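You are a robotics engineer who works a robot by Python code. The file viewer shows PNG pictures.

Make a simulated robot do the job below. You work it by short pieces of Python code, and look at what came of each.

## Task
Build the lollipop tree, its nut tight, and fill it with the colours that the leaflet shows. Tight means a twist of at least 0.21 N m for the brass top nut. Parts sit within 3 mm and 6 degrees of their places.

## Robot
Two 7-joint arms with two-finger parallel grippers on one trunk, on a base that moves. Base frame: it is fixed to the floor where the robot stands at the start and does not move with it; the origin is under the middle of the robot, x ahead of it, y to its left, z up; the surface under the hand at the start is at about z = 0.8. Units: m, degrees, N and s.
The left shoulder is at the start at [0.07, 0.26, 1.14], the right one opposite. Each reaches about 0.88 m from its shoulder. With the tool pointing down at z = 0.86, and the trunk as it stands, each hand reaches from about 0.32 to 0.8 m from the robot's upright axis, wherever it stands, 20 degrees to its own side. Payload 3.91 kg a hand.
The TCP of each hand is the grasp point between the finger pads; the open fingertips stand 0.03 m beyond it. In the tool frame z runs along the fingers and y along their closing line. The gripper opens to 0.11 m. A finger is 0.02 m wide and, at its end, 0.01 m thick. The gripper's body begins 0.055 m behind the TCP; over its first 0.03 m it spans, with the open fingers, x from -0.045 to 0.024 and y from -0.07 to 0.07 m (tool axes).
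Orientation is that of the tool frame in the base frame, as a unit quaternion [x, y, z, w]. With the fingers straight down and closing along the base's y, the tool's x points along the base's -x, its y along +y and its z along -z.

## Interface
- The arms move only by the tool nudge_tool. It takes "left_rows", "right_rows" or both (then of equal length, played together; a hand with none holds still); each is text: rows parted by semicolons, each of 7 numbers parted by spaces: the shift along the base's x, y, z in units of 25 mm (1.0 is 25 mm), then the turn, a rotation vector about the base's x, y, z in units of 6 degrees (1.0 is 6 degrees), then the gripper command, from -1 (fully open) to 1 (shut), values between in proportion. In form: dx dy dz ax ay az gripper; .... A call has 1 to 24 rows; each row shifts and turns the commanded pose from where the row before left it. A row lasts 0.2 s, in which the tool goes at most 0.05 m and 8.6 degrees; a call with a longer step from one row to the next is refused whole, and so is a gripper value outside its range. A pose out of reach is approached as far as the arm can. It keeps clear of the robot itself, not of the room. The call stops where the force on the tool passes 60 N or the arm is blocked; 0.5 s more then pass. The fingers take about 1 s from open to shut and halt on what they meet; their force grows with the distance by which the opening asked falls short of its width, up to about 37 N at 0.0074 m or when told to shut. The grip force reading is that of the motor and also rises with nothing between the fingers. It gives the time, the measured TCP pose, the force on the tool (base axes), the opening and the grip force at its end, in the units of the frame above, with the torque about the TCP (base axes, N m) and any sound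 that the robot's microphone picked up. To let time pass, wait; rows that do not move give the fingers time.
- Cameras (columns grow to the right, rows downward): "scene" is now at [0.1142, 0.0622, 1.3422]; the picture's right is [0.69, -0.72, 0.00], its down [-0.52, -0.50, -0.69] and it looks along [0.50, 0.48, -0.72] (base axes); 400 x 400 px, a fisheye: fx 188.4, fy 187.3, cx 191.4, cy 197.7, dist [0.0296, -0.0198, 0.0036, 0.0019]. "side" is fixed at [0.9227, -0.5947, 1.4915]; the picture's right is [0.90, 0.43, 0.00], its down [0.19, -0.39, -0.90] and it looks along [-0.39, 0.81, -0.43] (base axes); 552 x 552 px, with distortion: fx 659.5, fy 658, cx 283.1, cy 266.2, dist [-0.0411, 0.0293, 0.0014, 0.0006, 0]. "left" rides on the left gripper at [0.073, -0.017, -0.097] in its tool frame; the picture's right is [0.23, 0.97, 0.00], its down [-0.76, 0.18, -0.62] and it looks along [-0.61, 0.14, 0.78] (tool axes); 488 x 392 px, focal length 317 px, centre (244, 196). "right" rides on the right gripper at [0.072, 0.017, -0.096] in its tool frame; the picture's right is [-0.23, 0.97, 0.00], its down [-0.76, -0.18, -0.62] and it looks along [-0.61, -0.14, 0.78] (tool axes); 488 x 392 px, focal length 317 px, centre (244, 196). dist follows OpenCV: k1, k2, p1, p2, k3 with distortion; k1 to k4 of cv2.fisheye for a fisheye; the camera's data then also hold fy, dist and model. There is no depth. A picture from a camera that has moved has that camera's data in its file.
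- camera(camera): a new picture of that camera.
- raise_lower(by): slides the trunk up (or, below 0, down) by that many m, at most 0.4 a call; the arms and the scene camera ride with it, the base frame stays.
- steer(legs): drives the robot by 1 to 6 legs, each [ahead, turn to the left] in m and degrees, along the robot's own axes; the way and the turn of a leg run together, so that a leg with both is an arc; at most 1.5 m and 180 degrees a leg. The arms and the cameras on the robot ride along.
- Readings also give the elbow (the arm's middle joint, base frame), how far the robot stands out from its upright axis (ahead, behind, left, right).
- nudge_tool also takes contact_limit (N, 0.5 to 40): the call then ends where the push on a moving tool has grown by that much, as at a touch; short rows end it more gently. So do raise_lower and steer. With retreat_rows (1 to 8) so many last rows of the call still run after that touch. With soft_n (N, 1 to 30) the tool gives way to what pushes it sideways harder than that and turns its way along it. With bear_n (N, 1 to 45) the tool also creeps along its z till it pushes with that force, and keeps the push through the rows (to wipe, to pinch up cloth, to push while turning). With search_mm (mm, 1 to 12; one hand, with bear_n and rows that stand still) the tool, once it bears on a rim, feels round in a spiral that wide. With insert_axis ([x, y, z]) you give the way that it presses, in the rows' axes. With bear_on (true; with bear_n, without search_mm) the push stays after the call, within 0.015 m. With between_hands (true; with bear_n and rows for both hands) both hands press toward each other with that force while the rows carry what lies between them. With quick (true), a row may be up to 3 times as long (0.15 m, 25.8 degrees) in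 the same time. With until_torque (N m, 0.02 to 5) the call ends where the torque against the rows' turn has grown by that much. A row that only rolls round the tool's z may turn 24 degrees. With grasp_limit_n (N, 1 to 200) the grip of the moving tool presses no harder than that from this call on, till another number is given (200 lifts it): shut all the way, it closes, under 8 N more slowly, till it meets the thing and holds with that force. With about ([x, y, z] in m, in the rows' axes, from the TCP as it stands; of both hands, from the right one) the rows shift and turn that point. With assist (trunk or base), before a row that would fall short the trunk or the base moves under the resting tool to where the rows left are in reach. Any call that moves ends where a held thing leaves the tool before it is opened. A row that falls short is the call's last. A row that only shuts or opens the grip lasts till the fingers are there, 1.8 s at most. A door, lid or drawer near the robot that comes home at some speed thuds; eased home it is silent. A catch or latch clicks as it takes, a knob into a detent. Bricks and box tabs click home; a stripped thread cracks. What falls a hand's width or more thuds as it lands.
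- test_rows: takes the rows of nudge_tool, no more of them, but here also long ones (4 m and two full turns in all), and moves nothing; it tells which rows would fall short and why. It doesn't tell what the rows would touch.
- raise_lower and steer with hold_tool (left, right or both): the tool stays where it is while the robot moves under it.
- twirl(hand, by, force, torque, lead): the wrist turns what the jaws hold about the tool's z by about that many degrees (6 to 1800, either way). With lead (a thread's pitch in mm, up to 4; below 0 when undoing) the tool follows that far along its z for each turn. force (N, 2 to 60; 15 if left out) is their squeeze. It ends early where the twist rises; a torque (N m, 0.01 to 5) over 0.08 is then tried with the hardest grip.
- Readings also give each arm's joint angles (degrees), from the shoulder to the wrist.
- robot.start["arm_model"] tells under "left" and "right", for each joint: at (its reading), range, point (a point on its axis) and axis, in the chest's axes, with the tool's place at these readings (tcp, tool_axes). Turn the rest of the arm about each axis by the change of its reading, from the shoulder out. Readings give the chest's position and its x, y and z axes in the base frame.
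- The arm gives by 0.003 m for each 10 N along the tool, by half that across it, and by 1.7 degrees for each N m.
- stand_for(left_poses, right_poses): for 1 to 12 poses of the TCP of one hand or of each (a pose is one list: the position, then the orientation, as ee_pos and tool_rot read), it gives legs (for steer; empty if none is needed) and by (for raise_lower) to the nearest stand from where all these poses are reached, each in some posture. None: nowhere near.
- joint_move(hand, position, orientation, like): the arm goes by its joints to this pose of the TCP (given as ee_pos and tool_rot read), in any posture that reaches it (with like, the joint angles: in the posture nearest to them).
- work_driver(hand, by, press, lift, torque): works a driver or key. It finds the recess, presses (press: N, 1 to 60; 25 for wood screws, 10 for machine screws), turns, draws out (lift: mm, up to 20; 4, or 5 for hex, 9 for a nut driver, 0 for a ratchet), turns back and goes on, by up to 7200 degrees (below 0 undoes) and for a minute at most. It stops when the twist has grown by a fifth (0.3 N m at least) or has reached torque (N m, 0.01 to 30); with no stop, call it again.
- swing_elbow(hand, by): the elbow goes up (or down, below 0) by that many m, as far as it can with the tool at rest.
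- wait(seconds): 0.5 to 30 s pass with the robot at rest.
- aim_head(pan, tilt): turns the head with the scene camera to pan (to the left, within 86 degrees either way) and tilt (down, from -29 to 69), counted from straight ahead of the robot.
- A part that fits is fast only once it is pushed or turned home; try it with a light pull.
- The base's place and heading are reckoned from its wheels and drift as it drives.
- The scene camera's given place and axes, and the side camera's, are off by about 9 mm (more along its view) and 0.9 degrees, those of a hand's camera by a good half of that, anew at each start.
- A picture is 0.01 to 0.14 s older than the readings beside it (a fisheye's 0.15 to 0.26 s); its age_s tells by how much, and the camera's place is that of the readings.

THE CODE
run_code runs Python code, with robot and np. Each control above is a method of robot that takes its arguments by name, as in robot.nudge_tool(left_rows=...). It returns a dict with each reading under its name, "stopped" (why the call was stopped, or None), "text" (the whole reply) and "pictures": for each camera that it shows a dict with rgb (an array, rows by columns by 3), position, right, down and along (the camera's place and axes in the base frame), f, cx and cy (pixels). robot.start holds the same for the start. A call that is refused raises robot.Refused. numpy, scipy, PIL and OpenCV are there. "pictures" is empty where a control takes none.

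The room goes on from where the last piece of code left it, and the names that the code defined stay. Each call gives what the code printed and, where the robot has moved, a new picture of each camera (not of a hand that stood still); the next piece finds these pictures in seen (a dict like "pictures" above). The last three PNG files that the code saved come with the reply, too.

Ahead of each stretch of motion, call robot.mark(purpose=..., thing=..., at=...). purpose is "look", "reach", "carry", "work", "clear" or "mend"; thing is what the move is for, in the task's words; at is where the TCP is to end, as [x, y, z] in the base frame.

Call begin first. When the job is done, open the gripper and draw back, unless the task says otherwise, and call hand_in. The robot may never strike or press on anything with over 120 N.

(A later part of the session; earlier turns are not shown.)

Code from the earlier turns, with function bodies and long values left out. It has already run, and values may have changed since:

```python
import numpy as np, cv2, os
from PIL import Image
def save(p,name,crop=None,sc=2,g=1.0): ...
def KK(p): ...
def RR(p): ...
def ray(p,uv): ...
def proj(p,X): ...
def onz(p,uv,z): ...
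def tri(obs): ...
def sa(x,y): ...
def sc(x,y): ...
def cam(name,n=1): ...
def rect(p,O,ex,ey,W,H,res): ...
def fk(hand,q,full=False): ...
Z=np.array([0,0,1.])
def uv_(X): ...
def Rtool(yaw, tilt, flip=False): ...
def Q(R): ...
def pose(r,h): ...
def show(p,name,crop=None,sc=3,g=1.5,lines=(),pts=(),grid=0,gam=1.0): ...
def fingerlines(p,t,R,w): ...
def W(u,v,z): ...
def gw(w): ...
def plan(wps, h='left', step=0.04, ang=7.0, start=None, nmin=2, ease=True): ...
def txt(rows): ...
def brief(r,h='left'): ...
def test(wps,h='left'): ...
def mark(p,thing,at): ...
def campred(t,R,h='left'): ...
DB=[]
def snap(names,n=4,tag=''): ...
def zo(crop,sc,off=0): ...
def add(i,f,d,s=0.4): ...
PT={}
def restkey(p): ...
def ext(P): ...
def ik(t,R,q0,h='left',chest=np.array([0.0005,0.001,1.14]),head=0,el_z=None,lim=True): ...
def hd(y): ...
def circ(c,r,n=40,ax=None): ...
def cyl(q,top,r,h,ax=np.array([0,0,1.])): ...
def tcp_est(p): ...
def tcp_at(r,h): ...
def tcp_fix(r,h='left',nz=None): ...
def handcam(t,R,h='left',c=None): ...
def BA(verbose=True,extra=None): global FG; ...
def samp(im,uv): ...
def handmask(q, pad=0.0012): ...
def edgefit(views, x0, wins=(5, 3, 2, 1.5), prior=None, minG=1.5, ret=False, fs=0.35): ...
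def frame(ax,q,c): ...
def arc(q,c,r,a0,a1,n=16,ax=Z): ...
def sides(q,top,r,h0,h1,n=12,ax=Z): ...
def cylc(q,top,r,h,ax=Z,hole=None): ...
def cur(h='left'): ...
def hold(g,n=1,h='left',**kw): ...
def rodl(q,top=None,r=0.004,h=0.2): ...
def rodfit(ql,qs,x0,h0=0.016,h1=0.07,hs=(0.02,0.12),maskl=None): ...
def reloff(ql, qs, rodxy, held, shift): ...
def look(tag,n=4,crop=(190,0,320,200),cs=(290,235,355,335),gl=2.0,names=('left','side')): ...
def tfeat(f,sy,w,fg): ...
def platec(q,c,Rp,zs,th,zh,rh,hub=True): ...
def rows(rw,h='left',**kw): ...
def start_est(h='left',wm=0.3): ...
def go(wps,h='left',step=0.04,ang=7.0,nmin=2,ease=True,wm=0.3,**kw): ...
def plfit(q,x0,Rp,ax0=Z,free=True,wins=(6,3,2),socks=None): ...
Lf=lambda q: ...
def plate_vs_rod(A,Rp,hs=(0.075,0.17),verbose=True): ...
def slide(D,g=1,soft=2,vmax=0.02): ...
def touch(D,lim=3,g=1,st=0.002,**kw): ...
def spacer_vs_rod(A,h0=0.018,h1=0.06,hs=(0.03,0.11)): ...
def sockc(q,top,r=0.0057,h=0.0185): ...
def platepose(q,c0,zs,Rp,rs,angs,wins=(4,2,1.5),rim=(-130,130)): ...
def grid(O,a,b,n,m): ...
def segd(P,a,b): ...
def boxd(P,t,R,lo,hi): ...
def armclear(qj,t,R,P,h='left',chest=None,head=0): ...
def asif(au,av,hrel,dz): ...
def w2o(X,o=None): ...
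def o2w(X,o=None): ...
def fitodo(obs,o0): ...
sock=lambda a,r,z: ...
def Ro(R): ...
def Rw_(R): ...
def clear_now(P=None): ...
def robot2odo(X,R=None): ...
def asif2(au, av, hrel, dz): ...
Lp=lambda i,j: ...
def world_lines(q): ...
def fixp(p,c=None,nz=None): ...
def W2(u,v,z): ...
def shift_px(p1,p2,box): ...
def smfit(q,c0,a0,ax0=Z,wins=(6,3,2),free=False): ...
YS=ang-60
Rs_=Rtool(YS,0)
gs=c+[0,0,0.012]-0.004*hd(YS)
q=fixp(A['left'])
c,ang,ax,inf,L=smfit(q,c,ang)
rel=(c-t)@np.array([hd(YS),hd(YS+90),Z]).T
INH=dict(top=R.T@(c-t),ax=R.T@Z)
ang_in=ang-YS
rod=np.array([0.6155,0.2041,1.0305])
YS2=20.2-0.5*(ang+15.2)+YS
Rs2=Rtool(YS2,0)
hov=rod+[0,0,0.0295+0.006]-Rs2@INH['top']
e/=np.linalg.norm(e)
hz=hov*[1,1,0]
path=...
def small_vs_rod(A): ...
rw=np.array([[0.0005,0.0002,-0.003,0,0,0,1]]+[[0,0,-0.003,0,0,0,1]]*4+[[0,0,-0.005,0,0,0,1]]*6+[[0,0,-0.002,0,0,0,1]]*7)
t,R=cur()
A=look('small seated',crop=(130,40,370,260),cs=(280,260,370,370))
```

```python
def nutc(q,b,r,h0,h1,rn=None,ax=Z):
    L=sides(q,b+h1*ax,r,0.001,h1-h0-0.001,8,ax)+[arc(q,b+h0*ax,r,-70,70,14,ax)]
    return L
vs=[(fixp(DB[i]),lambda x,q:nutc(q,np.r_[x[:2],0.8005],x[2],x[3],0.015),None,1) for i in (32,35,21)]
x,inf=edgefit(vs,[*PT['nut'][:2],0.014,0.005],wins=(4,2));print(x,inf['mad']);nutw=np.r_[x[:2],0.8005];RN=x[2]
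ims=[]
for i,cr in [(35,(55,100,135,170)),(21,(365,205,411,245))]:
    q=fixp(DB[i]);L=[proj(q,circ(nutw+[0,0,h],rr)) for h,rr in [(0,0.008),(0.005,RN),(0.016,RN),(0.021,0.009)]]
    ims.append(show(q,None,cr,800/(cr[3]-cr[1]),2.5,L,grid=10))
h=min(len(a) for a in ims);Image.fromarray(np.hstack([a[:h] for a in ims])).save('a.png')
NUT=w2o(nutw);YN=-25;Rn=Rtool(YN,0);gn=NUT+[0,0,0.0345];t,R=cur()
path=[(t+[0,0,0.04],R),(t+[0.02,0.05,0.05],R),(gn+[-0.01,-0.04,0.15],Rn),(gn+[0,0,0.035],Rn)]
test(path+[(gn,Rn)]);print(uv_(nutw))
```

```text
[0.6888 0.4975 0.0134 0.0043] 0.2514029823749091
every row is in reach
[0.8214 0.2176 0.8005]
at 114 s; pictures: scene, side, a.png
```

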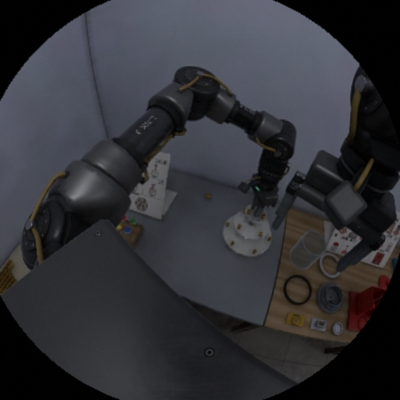

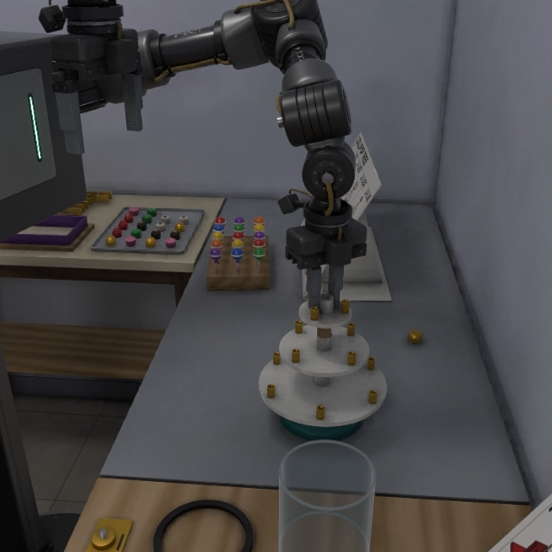

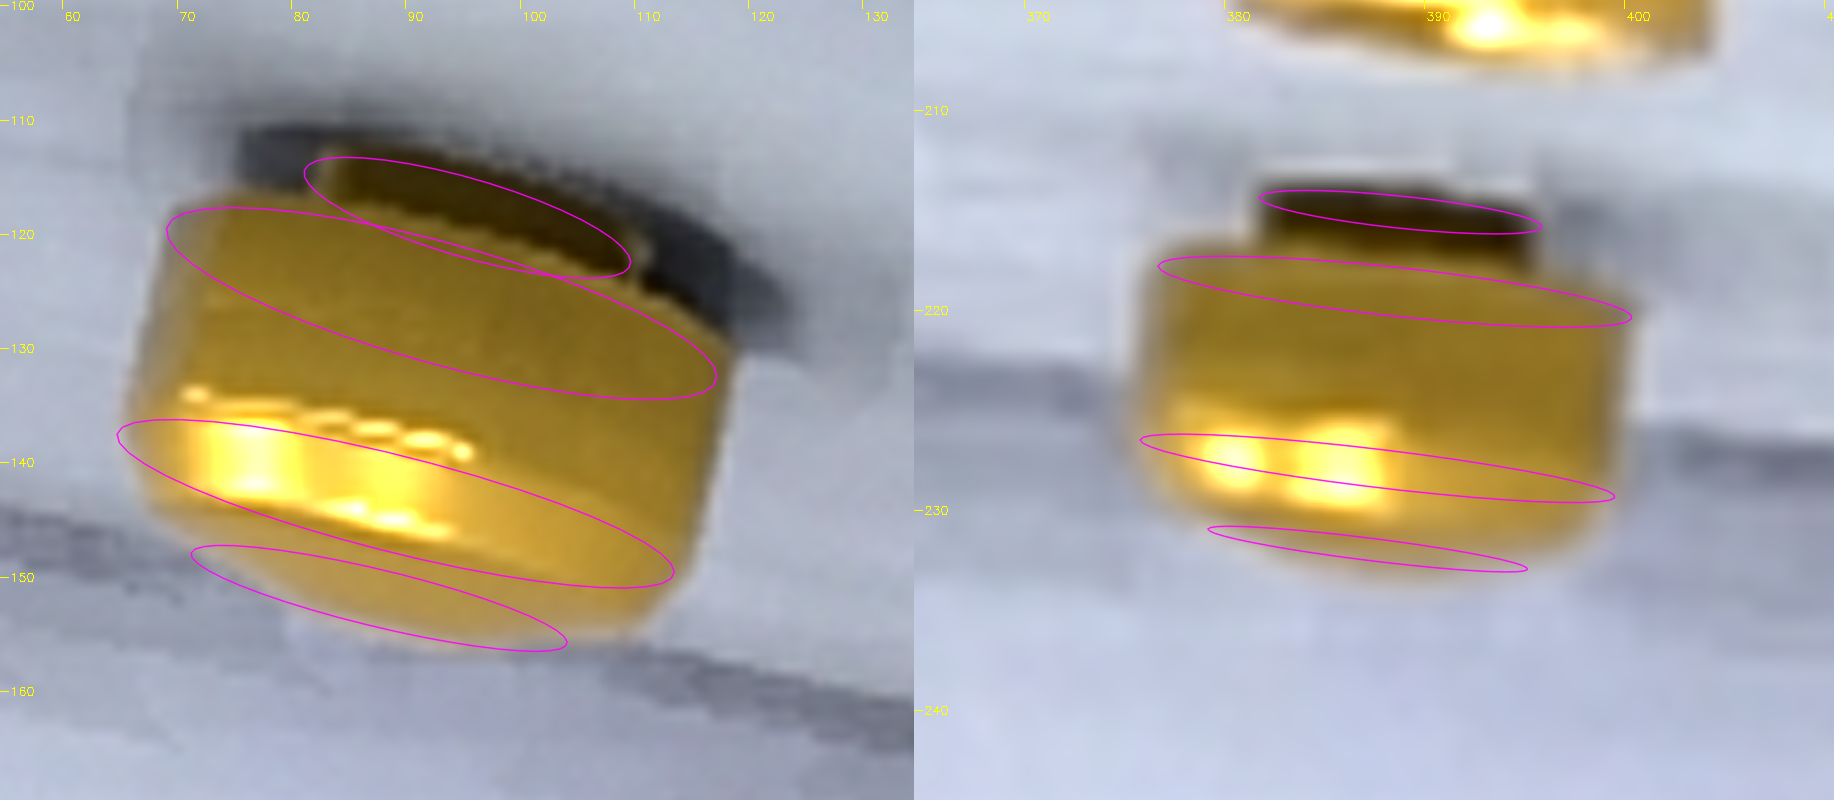

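```python
NUT=w2o(np.r_[(nutw[:2]+PT['nut'][:2])/2,0.8005]);YN=-15;Rn=Rtool(YN,0);gn=NUT+[0,0,0.0335]
t,R=cur();path=[(t+[0,0,0.04],R),(t+[0.018,0.05,0.05],R),(gn+[-0.012,-0.04,0.15],Rn,gw(0.046)),(gn+[0,0,0.032],Rn)]
test(path+[(gn,Rn)])
mark('clear','small plate',t+[0,0,0.045])
r=hold(gw(0.034),1)
mark('reach','brass top nut',gn)
r=go(path)
A=snap(['left','side'],6,'pre nut');q=fixp(A['left'])
def nutc(q,b,ax=Z,r=0.0139):
    return sides(q,b+0.015*ax,r,0.001,0.010,8,ax)+[arc(q,b+0.004*ax,r,-75,75,20,ax),arc(q,b+0.015*ax,r,100,125,6,ax),arc(q,b+0.015*ax,r,-125,-100,6,ax),arc(q,b+0.0192*ax,0.012,150,210,10,ax)]
x,inf=edgefit([(q,lambda x,q:nutc(q,np.r_[x[:2],0.8005],r=x[2]),handmask(q),1)],[*NUT[:2],0.0139],wins=(6,3,2));print(x,NUT,inf['mad'])
a=show(q,None,(190,60,310,180),8,2.2,nutc(q,np.r_[x[:2],0.8005],r=x[2]),[inf['E'][0]],grid=10);b=show(A['side'],None,(280,270,376,366),10,1.6,grid=10)
Image.fromarray(np.hstack([a,b])).save('a.png')
```

```text
every row is in reach
t=114.9 left stop: None pos [0.6118 0.2078 1.0279] uv [ 0.6456 -0.0253] F [-0.1, 0.7, -0.2] T [0.04, -0.01, 0.03] w 0.0338 gf 0.1 q [106.7, 18.1, -119.9, 91.8, -64.9, 15.3, 123.6] el [0.4765, 0.3822, 1.3807] chest [0.0554, 0.0213, 1.288]
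    ["left joints allow a turn about the tool's z of: [300.0, -50.0]"]
t=117.9 left stop: None pos [0.6978 0.4826 0.8632] uv [0.8244 0.2005] F [-0.4, -0.4, 0.1] T [0.02, 0.01, -0.01] w 0.0458 gf 0.1 q [79.4, 19.8, -134.7, 23.3, -55.7, 37.4, 93.3] el [0.4708, 0.3974, 1.2006] chest [0.0555, 0.0211, 1.2889]
    ["left joints allow a turn about the tool's z of: [280.0, -80.0]"]
    err mm [-1.5 -2.5 -2.8] deg [0.04 0.34 0.18]
ids {'left': 74, 'side': 75}
[0.6964 0.4846 0.013 ] [0.6993 0.4851 0.8005] 0.3184964036646555
at 118 s; pictures: scene, left, side, a.png
```

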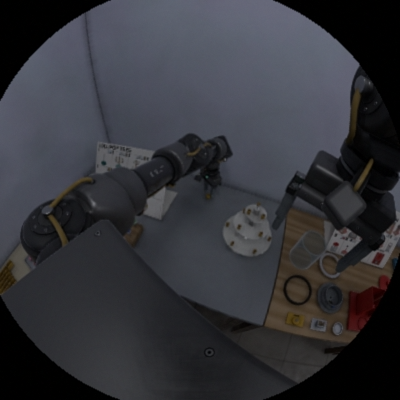

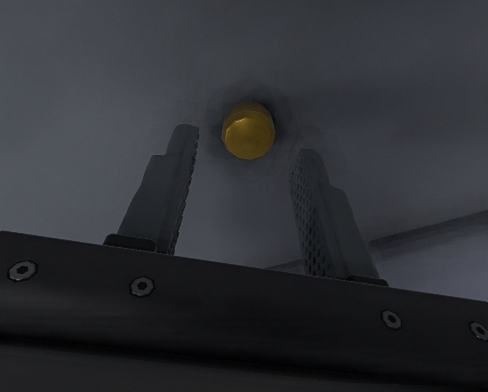

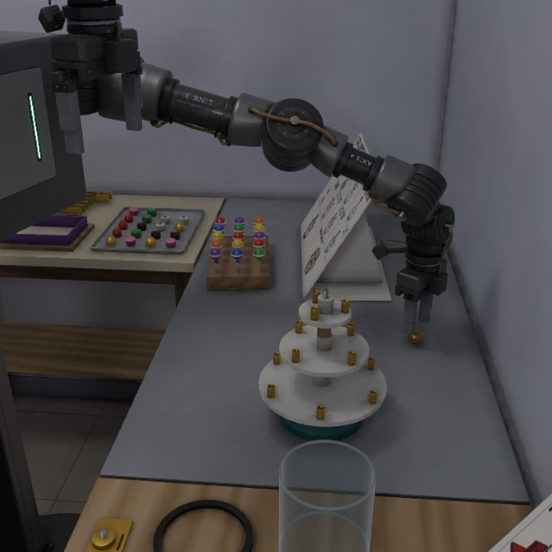

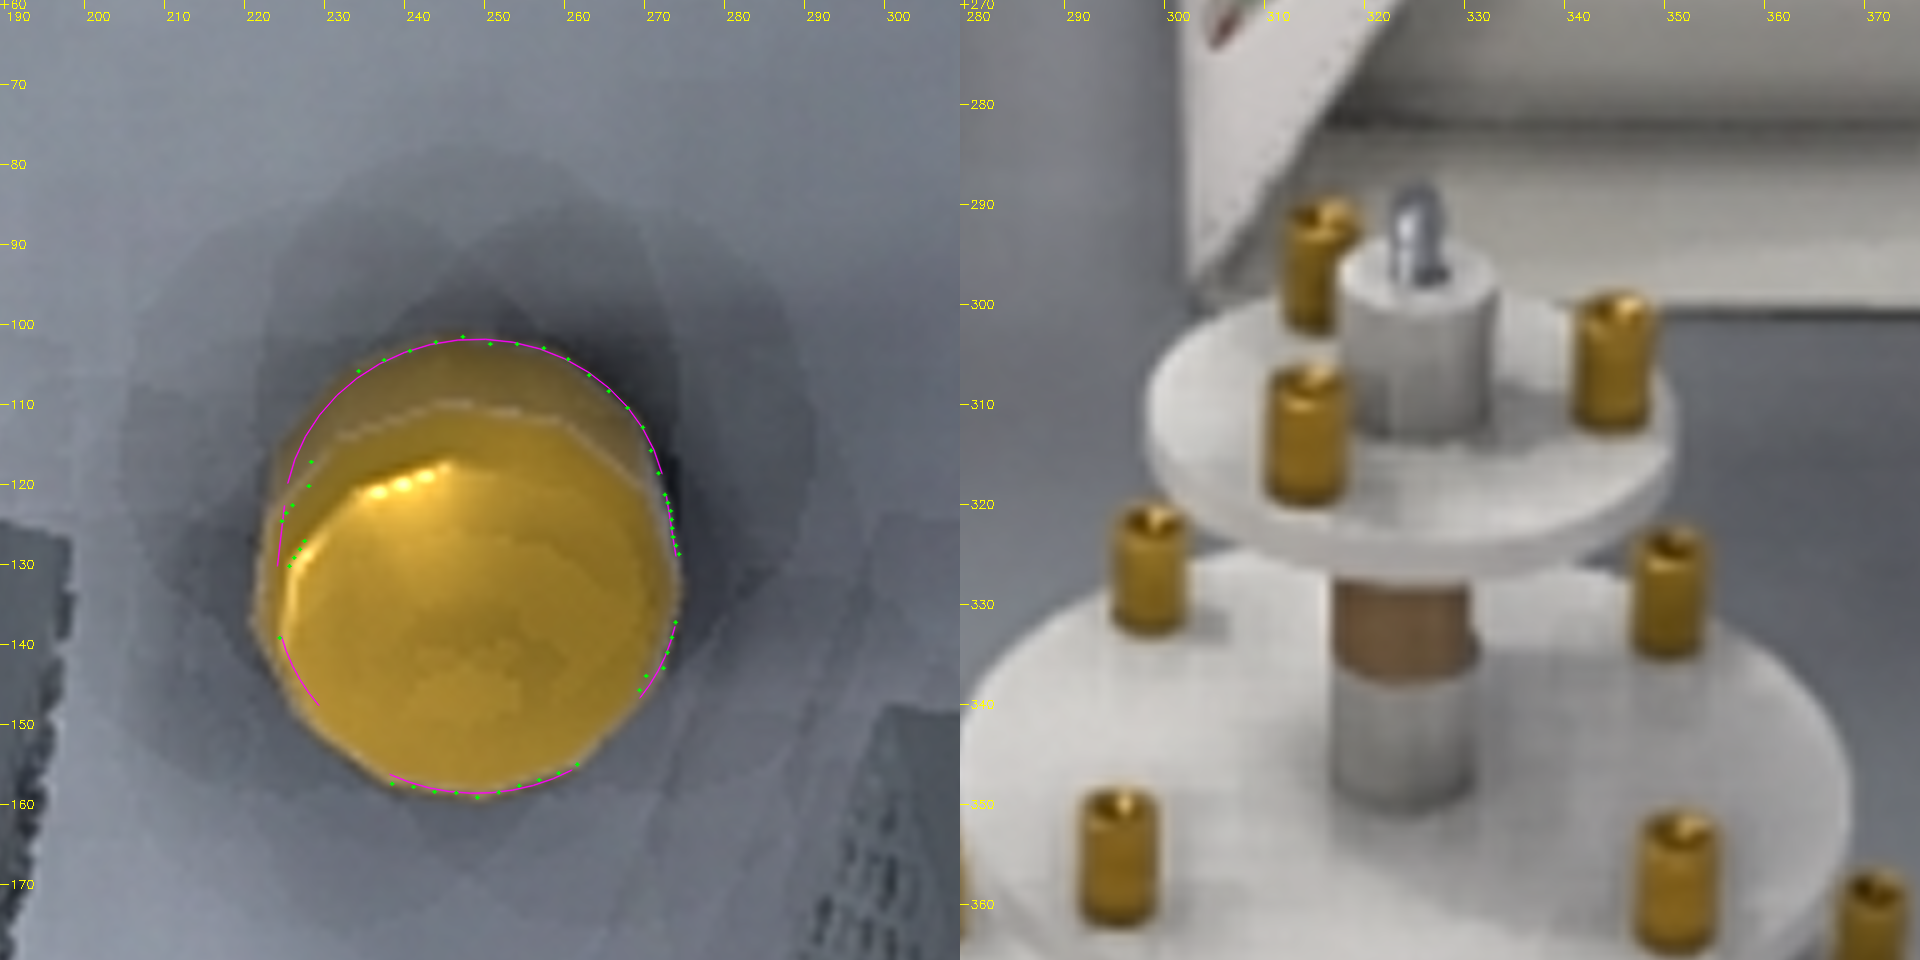

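```python
def chroma(q,k=1.0):
    im=q['rgb'].astype(float);s=np.clip((im[...,0]-im[...,2])/(im[...,0]+im[...,2]+10),-0.2,0.25)
    p=dict(q);p['rgb']=np.repeat(((s+0.25)*400)[...,None],3,2);return p
def nutc(q,b,ax=Z,r=0.0137):
    return sides(q,b+0.015*ax,r,0.001,0.010,8,ax)+[arc(q,b+0.004*ax,r,-75,75,20,ax),arc(q,b+0.015*ax,r,100,125,6,ax),arc(q,b+0.015*ax,r,-125,-100,6,ax),arc(q,b+0.0192*ax,0.012,150,210,10,ax)]
x,inf=edgefit([(chroma(q),lambda x,q:nutc(q,np.r_[x[:2],0.8005],r=x[2]),handmask(q),1)],[0.6962,0.4838,0.0137],wins=(4,3,2));print(x,inf['mad'])
gn=np.r_[x[:2],0.834]
test([(gn,Rn)])
r=go([(gn,Rn,gw(0.042))],step=0.012,wm=0.6)
A=snap(['left','side'],6,'at nut');q=fixp(A['left']);t,R=cur()
x,inf=edgefit([(chroma(q),lambda x,q:nutc(q,x[:3]),handmask(q),1)],[*x[:2],0.8005],wins=(5,3,2),prior=lambda x:(x[2]-0.8005)*1500);print(x,inf['mad'],'in tool',R.T@(x-t))
show(q,'a.png',(170,90,330,230),7,2.2,nutc(q,x),[inf['E'][0]],grid=10)
```

```text
[0.697  0.4838 0.0137] 0.19572788065848046
every row is in reach
t=119.0 left stop: None pos [0.6981 0.4838 0.8339] uv [0.8251 0.2015] F [0.7, -0.2, -0.6] T [0.04, -0.02, -0.02] w 0.0425 gf 0.1 q [74.9, 17.1, -143.3, 17.6, -47.1, 45.0, 100.1] el [0.4649, 0.3835, 1.1717] chest [0.056, 0.021, 1.2889]
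    ["left joints allow a turn about the tool's z of: [280.0, -70.0]"]
    err mm [ 1.1 -0.  -0.1] deg [-0.05  0.47  0.18]
ids {'left': 76, 'side': 77}
[0.6966 0.4843 0.8012] 0.3492286179479585 in tool [0.0006 0.0007 0.0335]
at 119 s; pictures: scene, left, side, a.png
```

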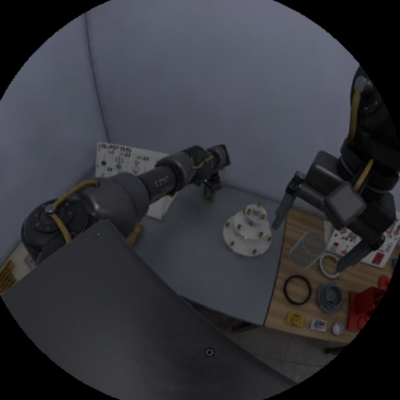

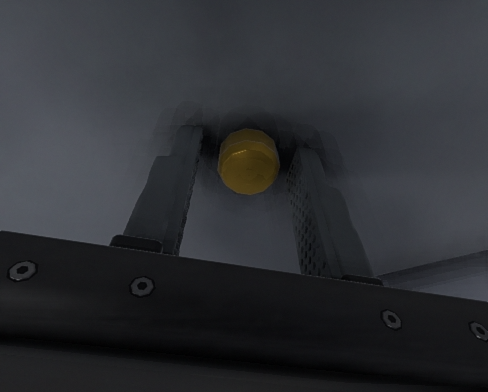

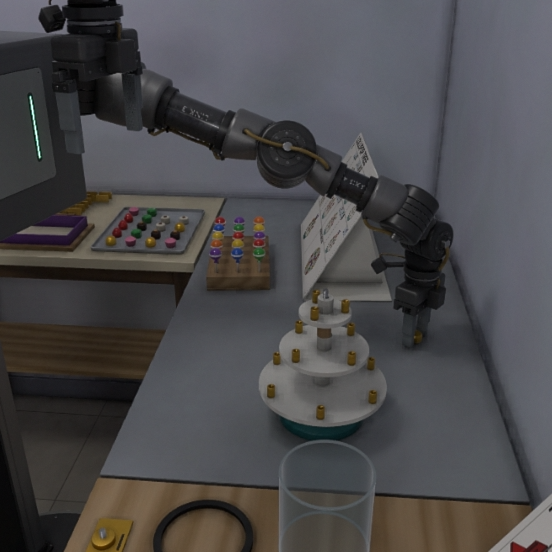

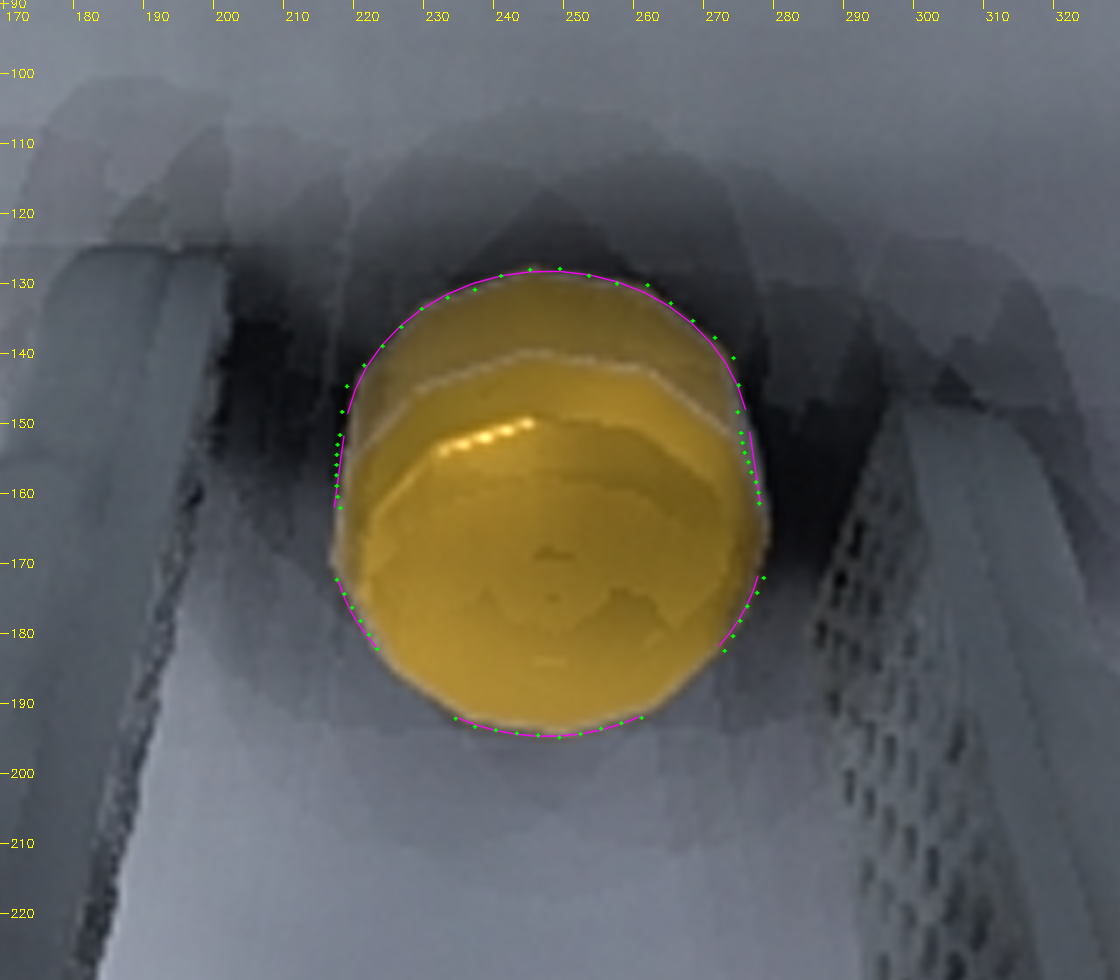

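```python
r=hold(1,1,grasp_limit_n=25)
A=snap(['left'],6,'grip nut');q=fixp(A['left']);t,R=cur()
x,inf=edgefit([(chroma(q),lambda x,q:nutc(q,x[:3]),handmask(q,0.0003),1)],x,wins=(5,3,2),prior=lambda x:(x[2]-0.8005)*1500);NIN=R.T@(x-t);print(x,inf['mad'],'in tool',NIN)
show(q,'b.png',(170,90,330,230),7,2.2,nutc(q,x),[inf['E'][0]],grid=10)
Rn2=Rtool(-15,0);hov=rod+[0,0,0.008]-Rn2@NIN
path=[(t+[-0.003,-0.002,0.03],Rn),(t+[-0.025,-0.07,0.16],Rn2),(hov+[0.03,0.09,0.012],Rn2),(hov+[0.008,0.025,0.012],Rn2),(hov,Rn2)]
test(path)
mark('carry','brass top nut',hov-[0,0,0.01])
r=go(path,step=0.035)
A=snap(['left','side'],6,'hover nut')
def nut_vs_rod(A):
    t,R=cur();q=fixp(A['left']);qs=fixp(A['side']);b=t+R@NIN
    c,ang,ax,inf,L=smfit(q,np.r_[rod[:2],1.0167],20.0,wins=(4,2))
    xs,i2=edgefit([(chroma(qs),lambda x,q:[arc(q,b+x[0]*q['right']+x[1]*Z,0.008,-80,80,16)]+sides(q,b+x[0]*q['right']+(x[1]+0.004)*Z,0.008,0.002,0.004,3),None,1)],[0,0],wins=(3,2))
    print('nut bottom',b,'hub seen',c,'off',((c-b)*1000).round(1),'ang',ang,'side shift',xs)
    a=show(q,None,(150,40,350,240),4.8,2,L+nutc(q,b),grid=20);bb=show(qs,None,(295,255,355,315),16,1.6,[arc(qs,b,0.008,-80,80,16),arc(qs,b+[0,0,.004],0.0137,-80,80,16)]+cyl(qs,rod,.004,.014),grid=10)
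    Image.fromarray(np.hstack([a,bb])).save('a.png');return c-b
off=nut_vs_rod(A)
```

```text
t=120.2 left stop: None pos [0.6986 0.484  0.834 ] uv [0.8256 0.2015] F [-0.3, 0.1, -0.7] T [-0.02, -0.02, 0.0] w 0.0266 gf 22.2 q [75.0, 17.2, -142.6, 17.8, -47.5, 44.3, 99.3] el [0.4639, 0.3857, 1.1709] chest [0.0558, 0.0214, 1.2887]
    ["left joints allow a turn about the tool's z of: [280.0, -70.0]"]
ids {'left': 78}
[0.6968 0.4842 0.8018] 0.4052290273924575 in tool [ 0.0013 -0.      0.0324]
every row is in reach
t=123.5 left stop: None pos [0.6166 0.2053 1.0694] uv [ 0.6492 -0.0293] F [-0.7, -0.3, 0.3] T [0.0, 0.01, -0.02] w 0.0266 gf 22.2 q [108.5, 18.8, -114.0, 90.3, -71.9, 17.4, 144.5] el [0.4685, 0.3845, 1.3926] chest [0.0552, 0.0217, 1.2882]
    ["left joints allow a turn about the tool's z of: [330.0, -30.0]"]
    err mm [-0.1  1.5 -1.5] deg [-0.13 -0.1   0.3 ]
ids {'left': 79, 'side': 80}
nut bottom [0.6156 0.2057 1.0369] hub seen [0.6147 0.2045 1.0161] off [ -0.9  -1.2 -20.8] ang 21.5452500621211 side shift [ 0.0025 -0.0004]
at 124 s; pictures: scene, left, side, b.png, a.png
```

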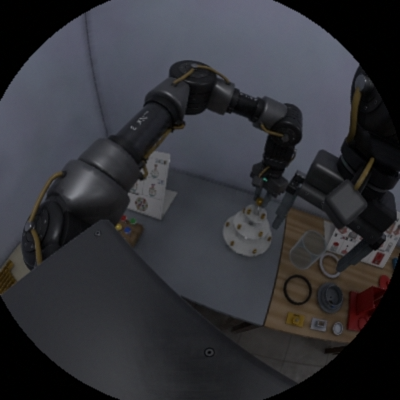

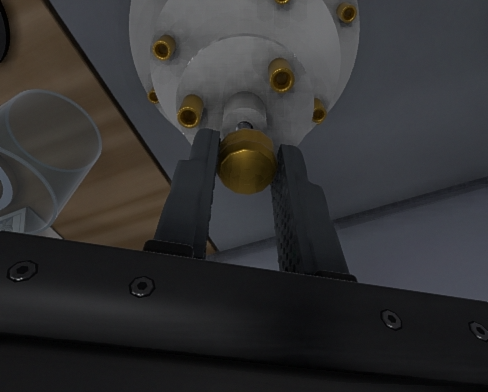

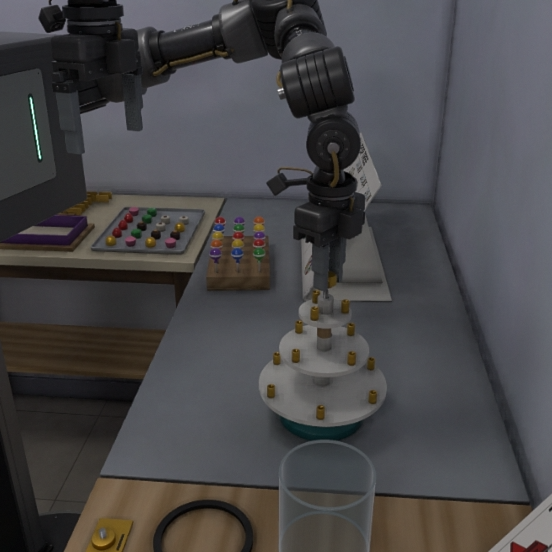

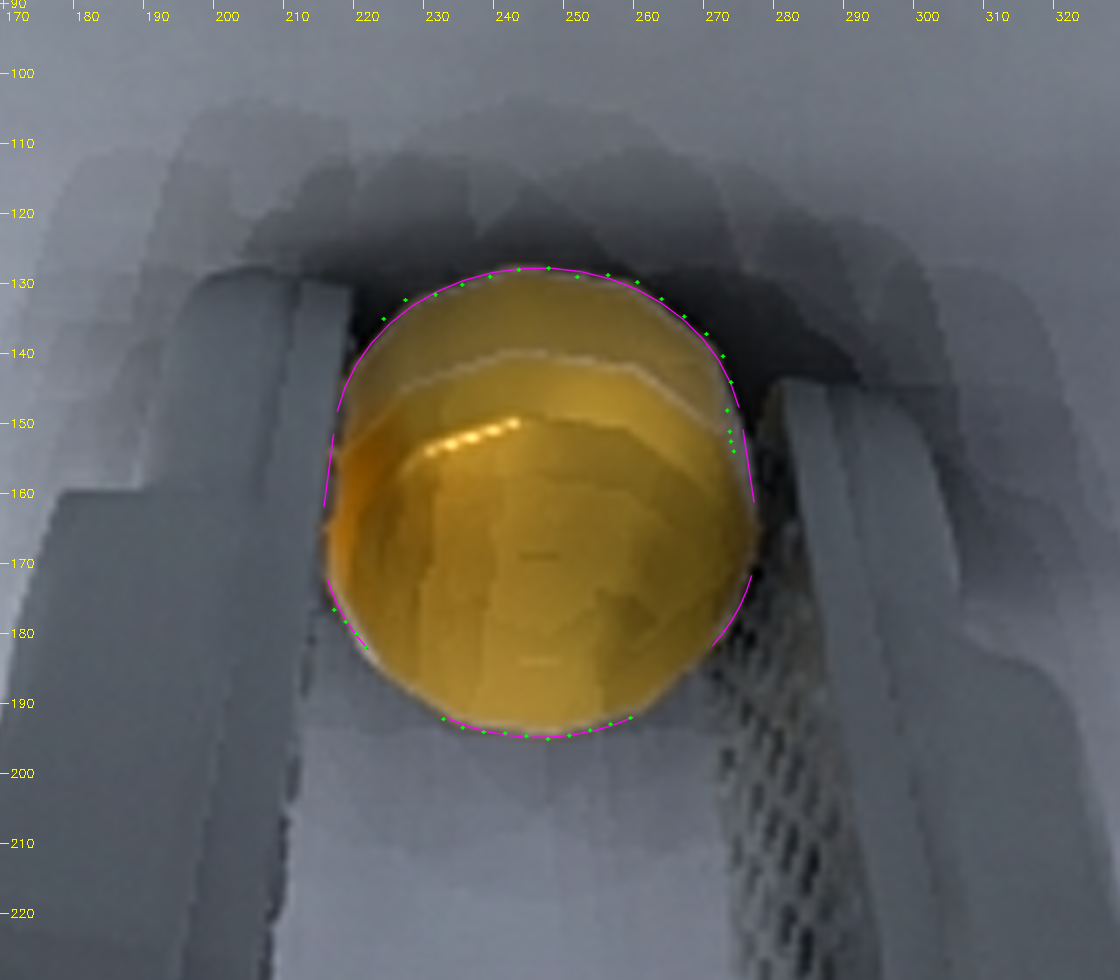

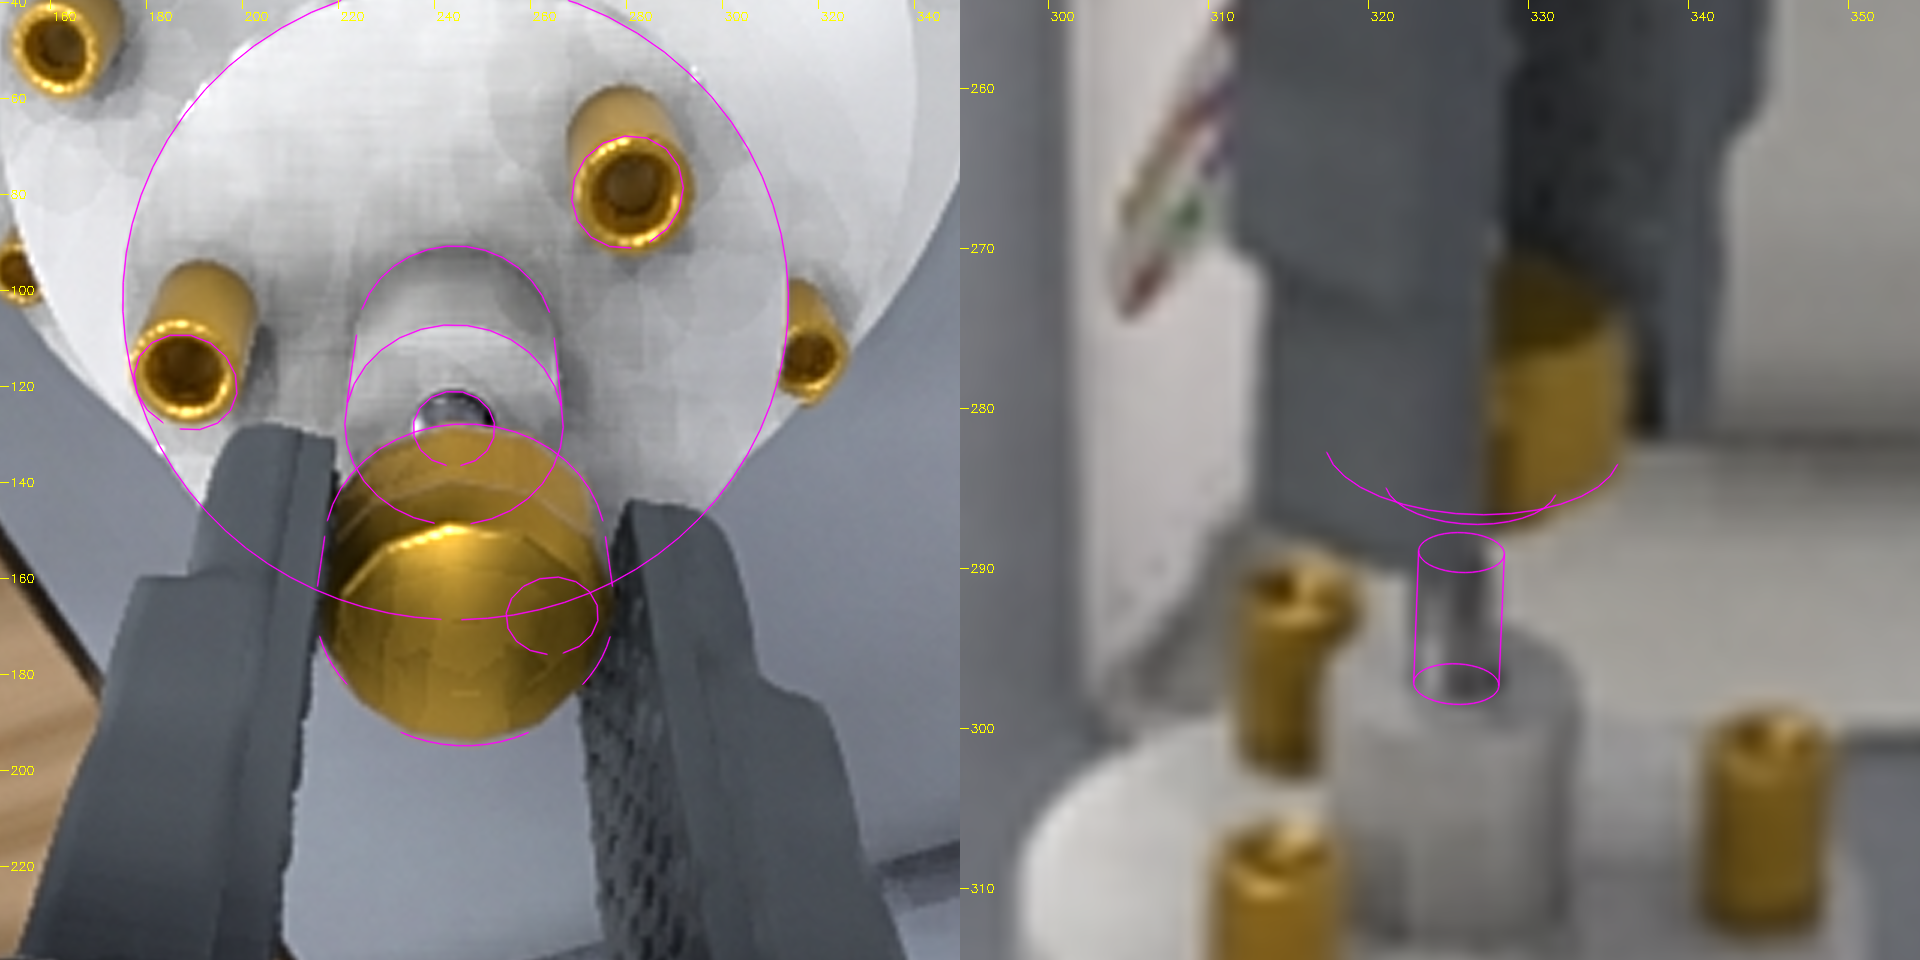

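```python
rw=np.array([[-0.0015,-0.0013,-0.003,0,0,0,1]]);rw[:,:3]/=0.025
r=rows(rw)
A=snap(['left','side'],6,'near nut');off=nut_vs_rod(A)
```

```text
t=124.0 left stop: None pos [0.6164 0.2048 1.0672] uv [ 0.6489 -0.0297] F [0.6, 0.5, -1.8] T [-0.02, -0.02, 0.02] w 0.0266 gf 21.6 q [108.2, 18.7, -113.9, 90.6, -71.8, 17.1, 144.8] el [0.47, 0.3851, 1.3893] chest [0.0553, 0.0215, 1.2882]
    ["left joints allow a turn about the tool's z of: [330.0, -30.0]"]
ids {'left': 81, 'side': 82}
nut bottom [0.615  0.2048 1.0353] hub seen [0.6154 0.2045 1.0163] off [  0.4  -0.3 -19. ] ang 22.19421361268901 side shift [ 0.0015 -0.0009]
at 124 s; pictures: scene, side, a.png
```

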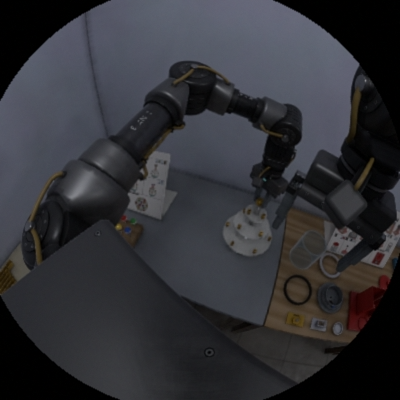

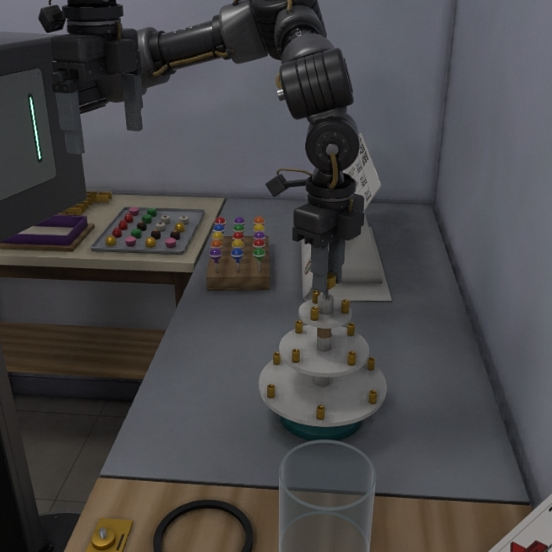

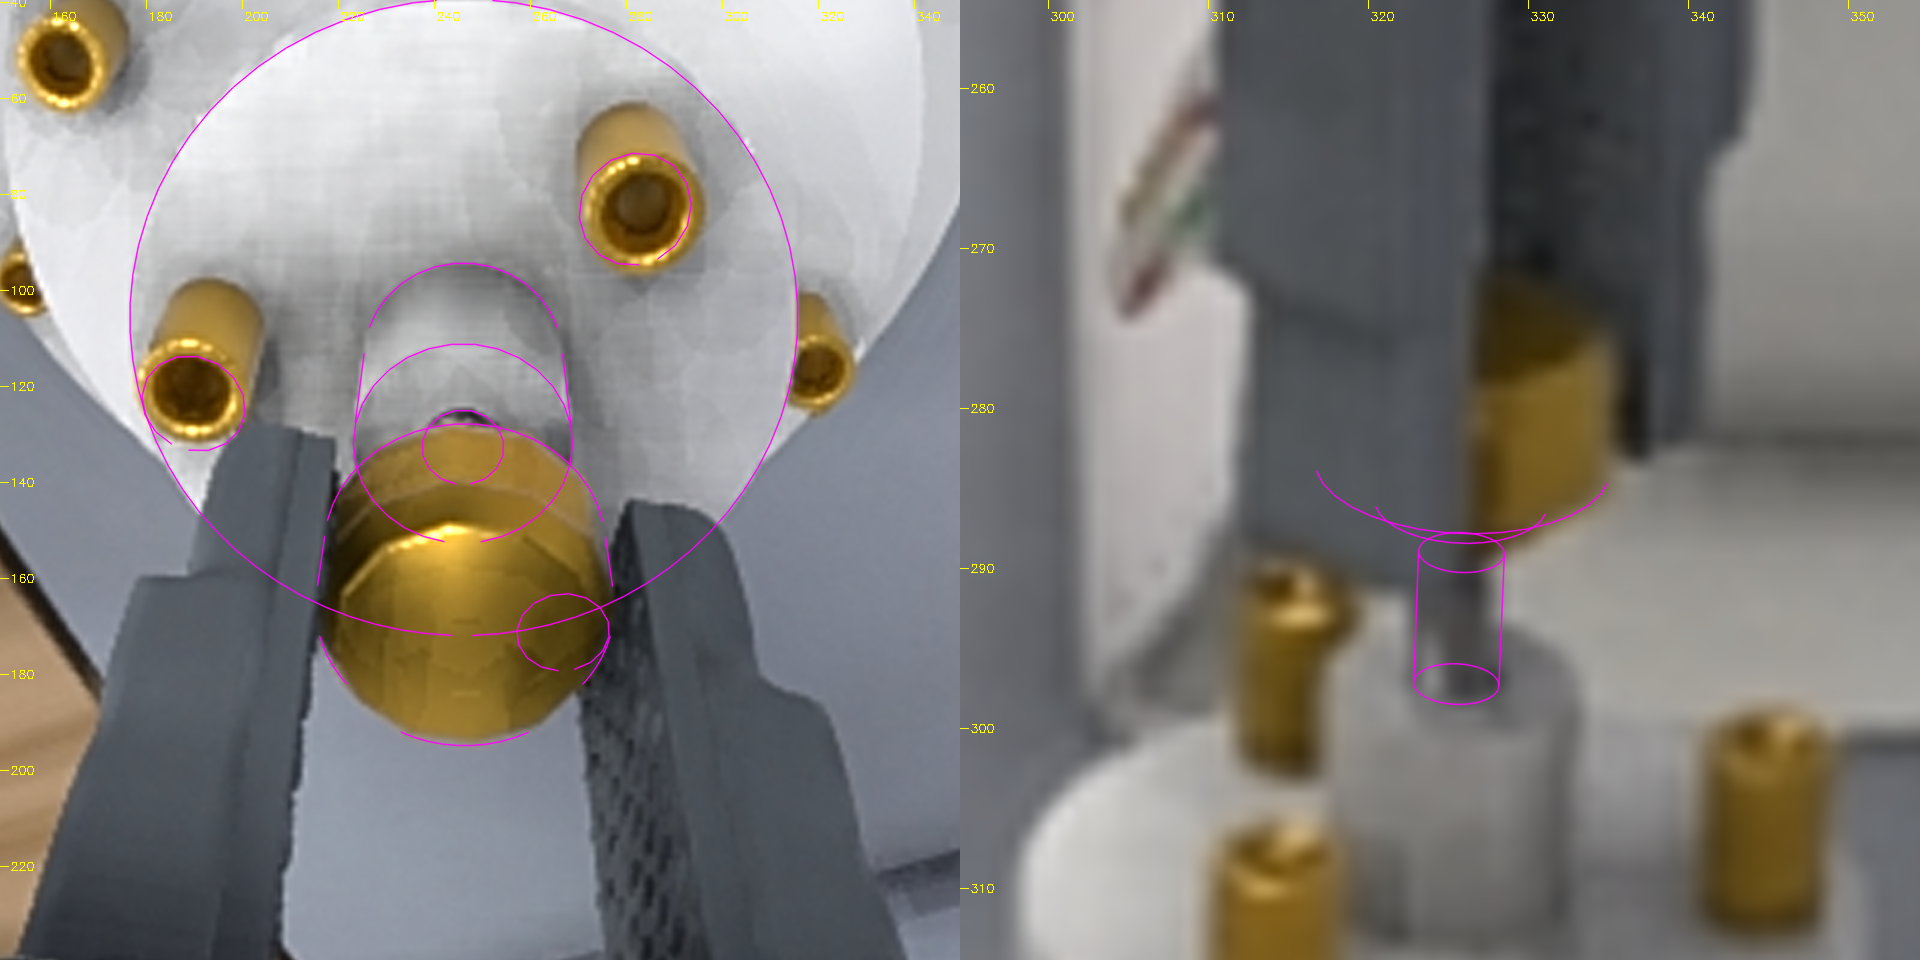

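```python
rw=np.array([[-0.0003,-0.0004,-0.0015,0,0,0,1]]+[[0,0,-0.0015,0,0,0,1]]*12);rw[:,:3]/=0.025
r=rows(rw,contact_limit=3)
A=snap(['left','side'],6,'touch nut');off=nut_vs_rod(A)
```

```text
t=126.5 left stop: stopped in row 10 (left hand): the force on the tool changed by as much as was asked; the commanded pose now lies on the row's line, as far along as the tool got pos [0.6165 0.2039 1.0556] uv [ 0.6486 -0.0306] F [1.5, 0.7, -1.6] T [0.07, -0.07, 0.01] w 0.0266 gf 21.3 q [107.0, 18.6, -114.0, 90.6, -71.3, 15.8, 145.0] el [0.4722, 0.3845, 1.3826] chest [0.0555, 0.0219, 1.2882]
    ["left joints allow a turn about the tool's z of: [330.0, -30.0]", "stopped in row 10 (left hand): the force on the tool changed by as much as was asked; the commanded pose now lies on the row's line, as far along as the tool got"]
ids {'left': 83, 'side': 84}
nut bottom [0.6148 0.2036 1.0233] hub seen [0.6153 0.2041 1.0166] off [ 0.6  0.6 -6.7] ang 19.85294307600249 side shift [0.0009 0.0011]
at 127 s; pictures: scene, left, side, a.png
```

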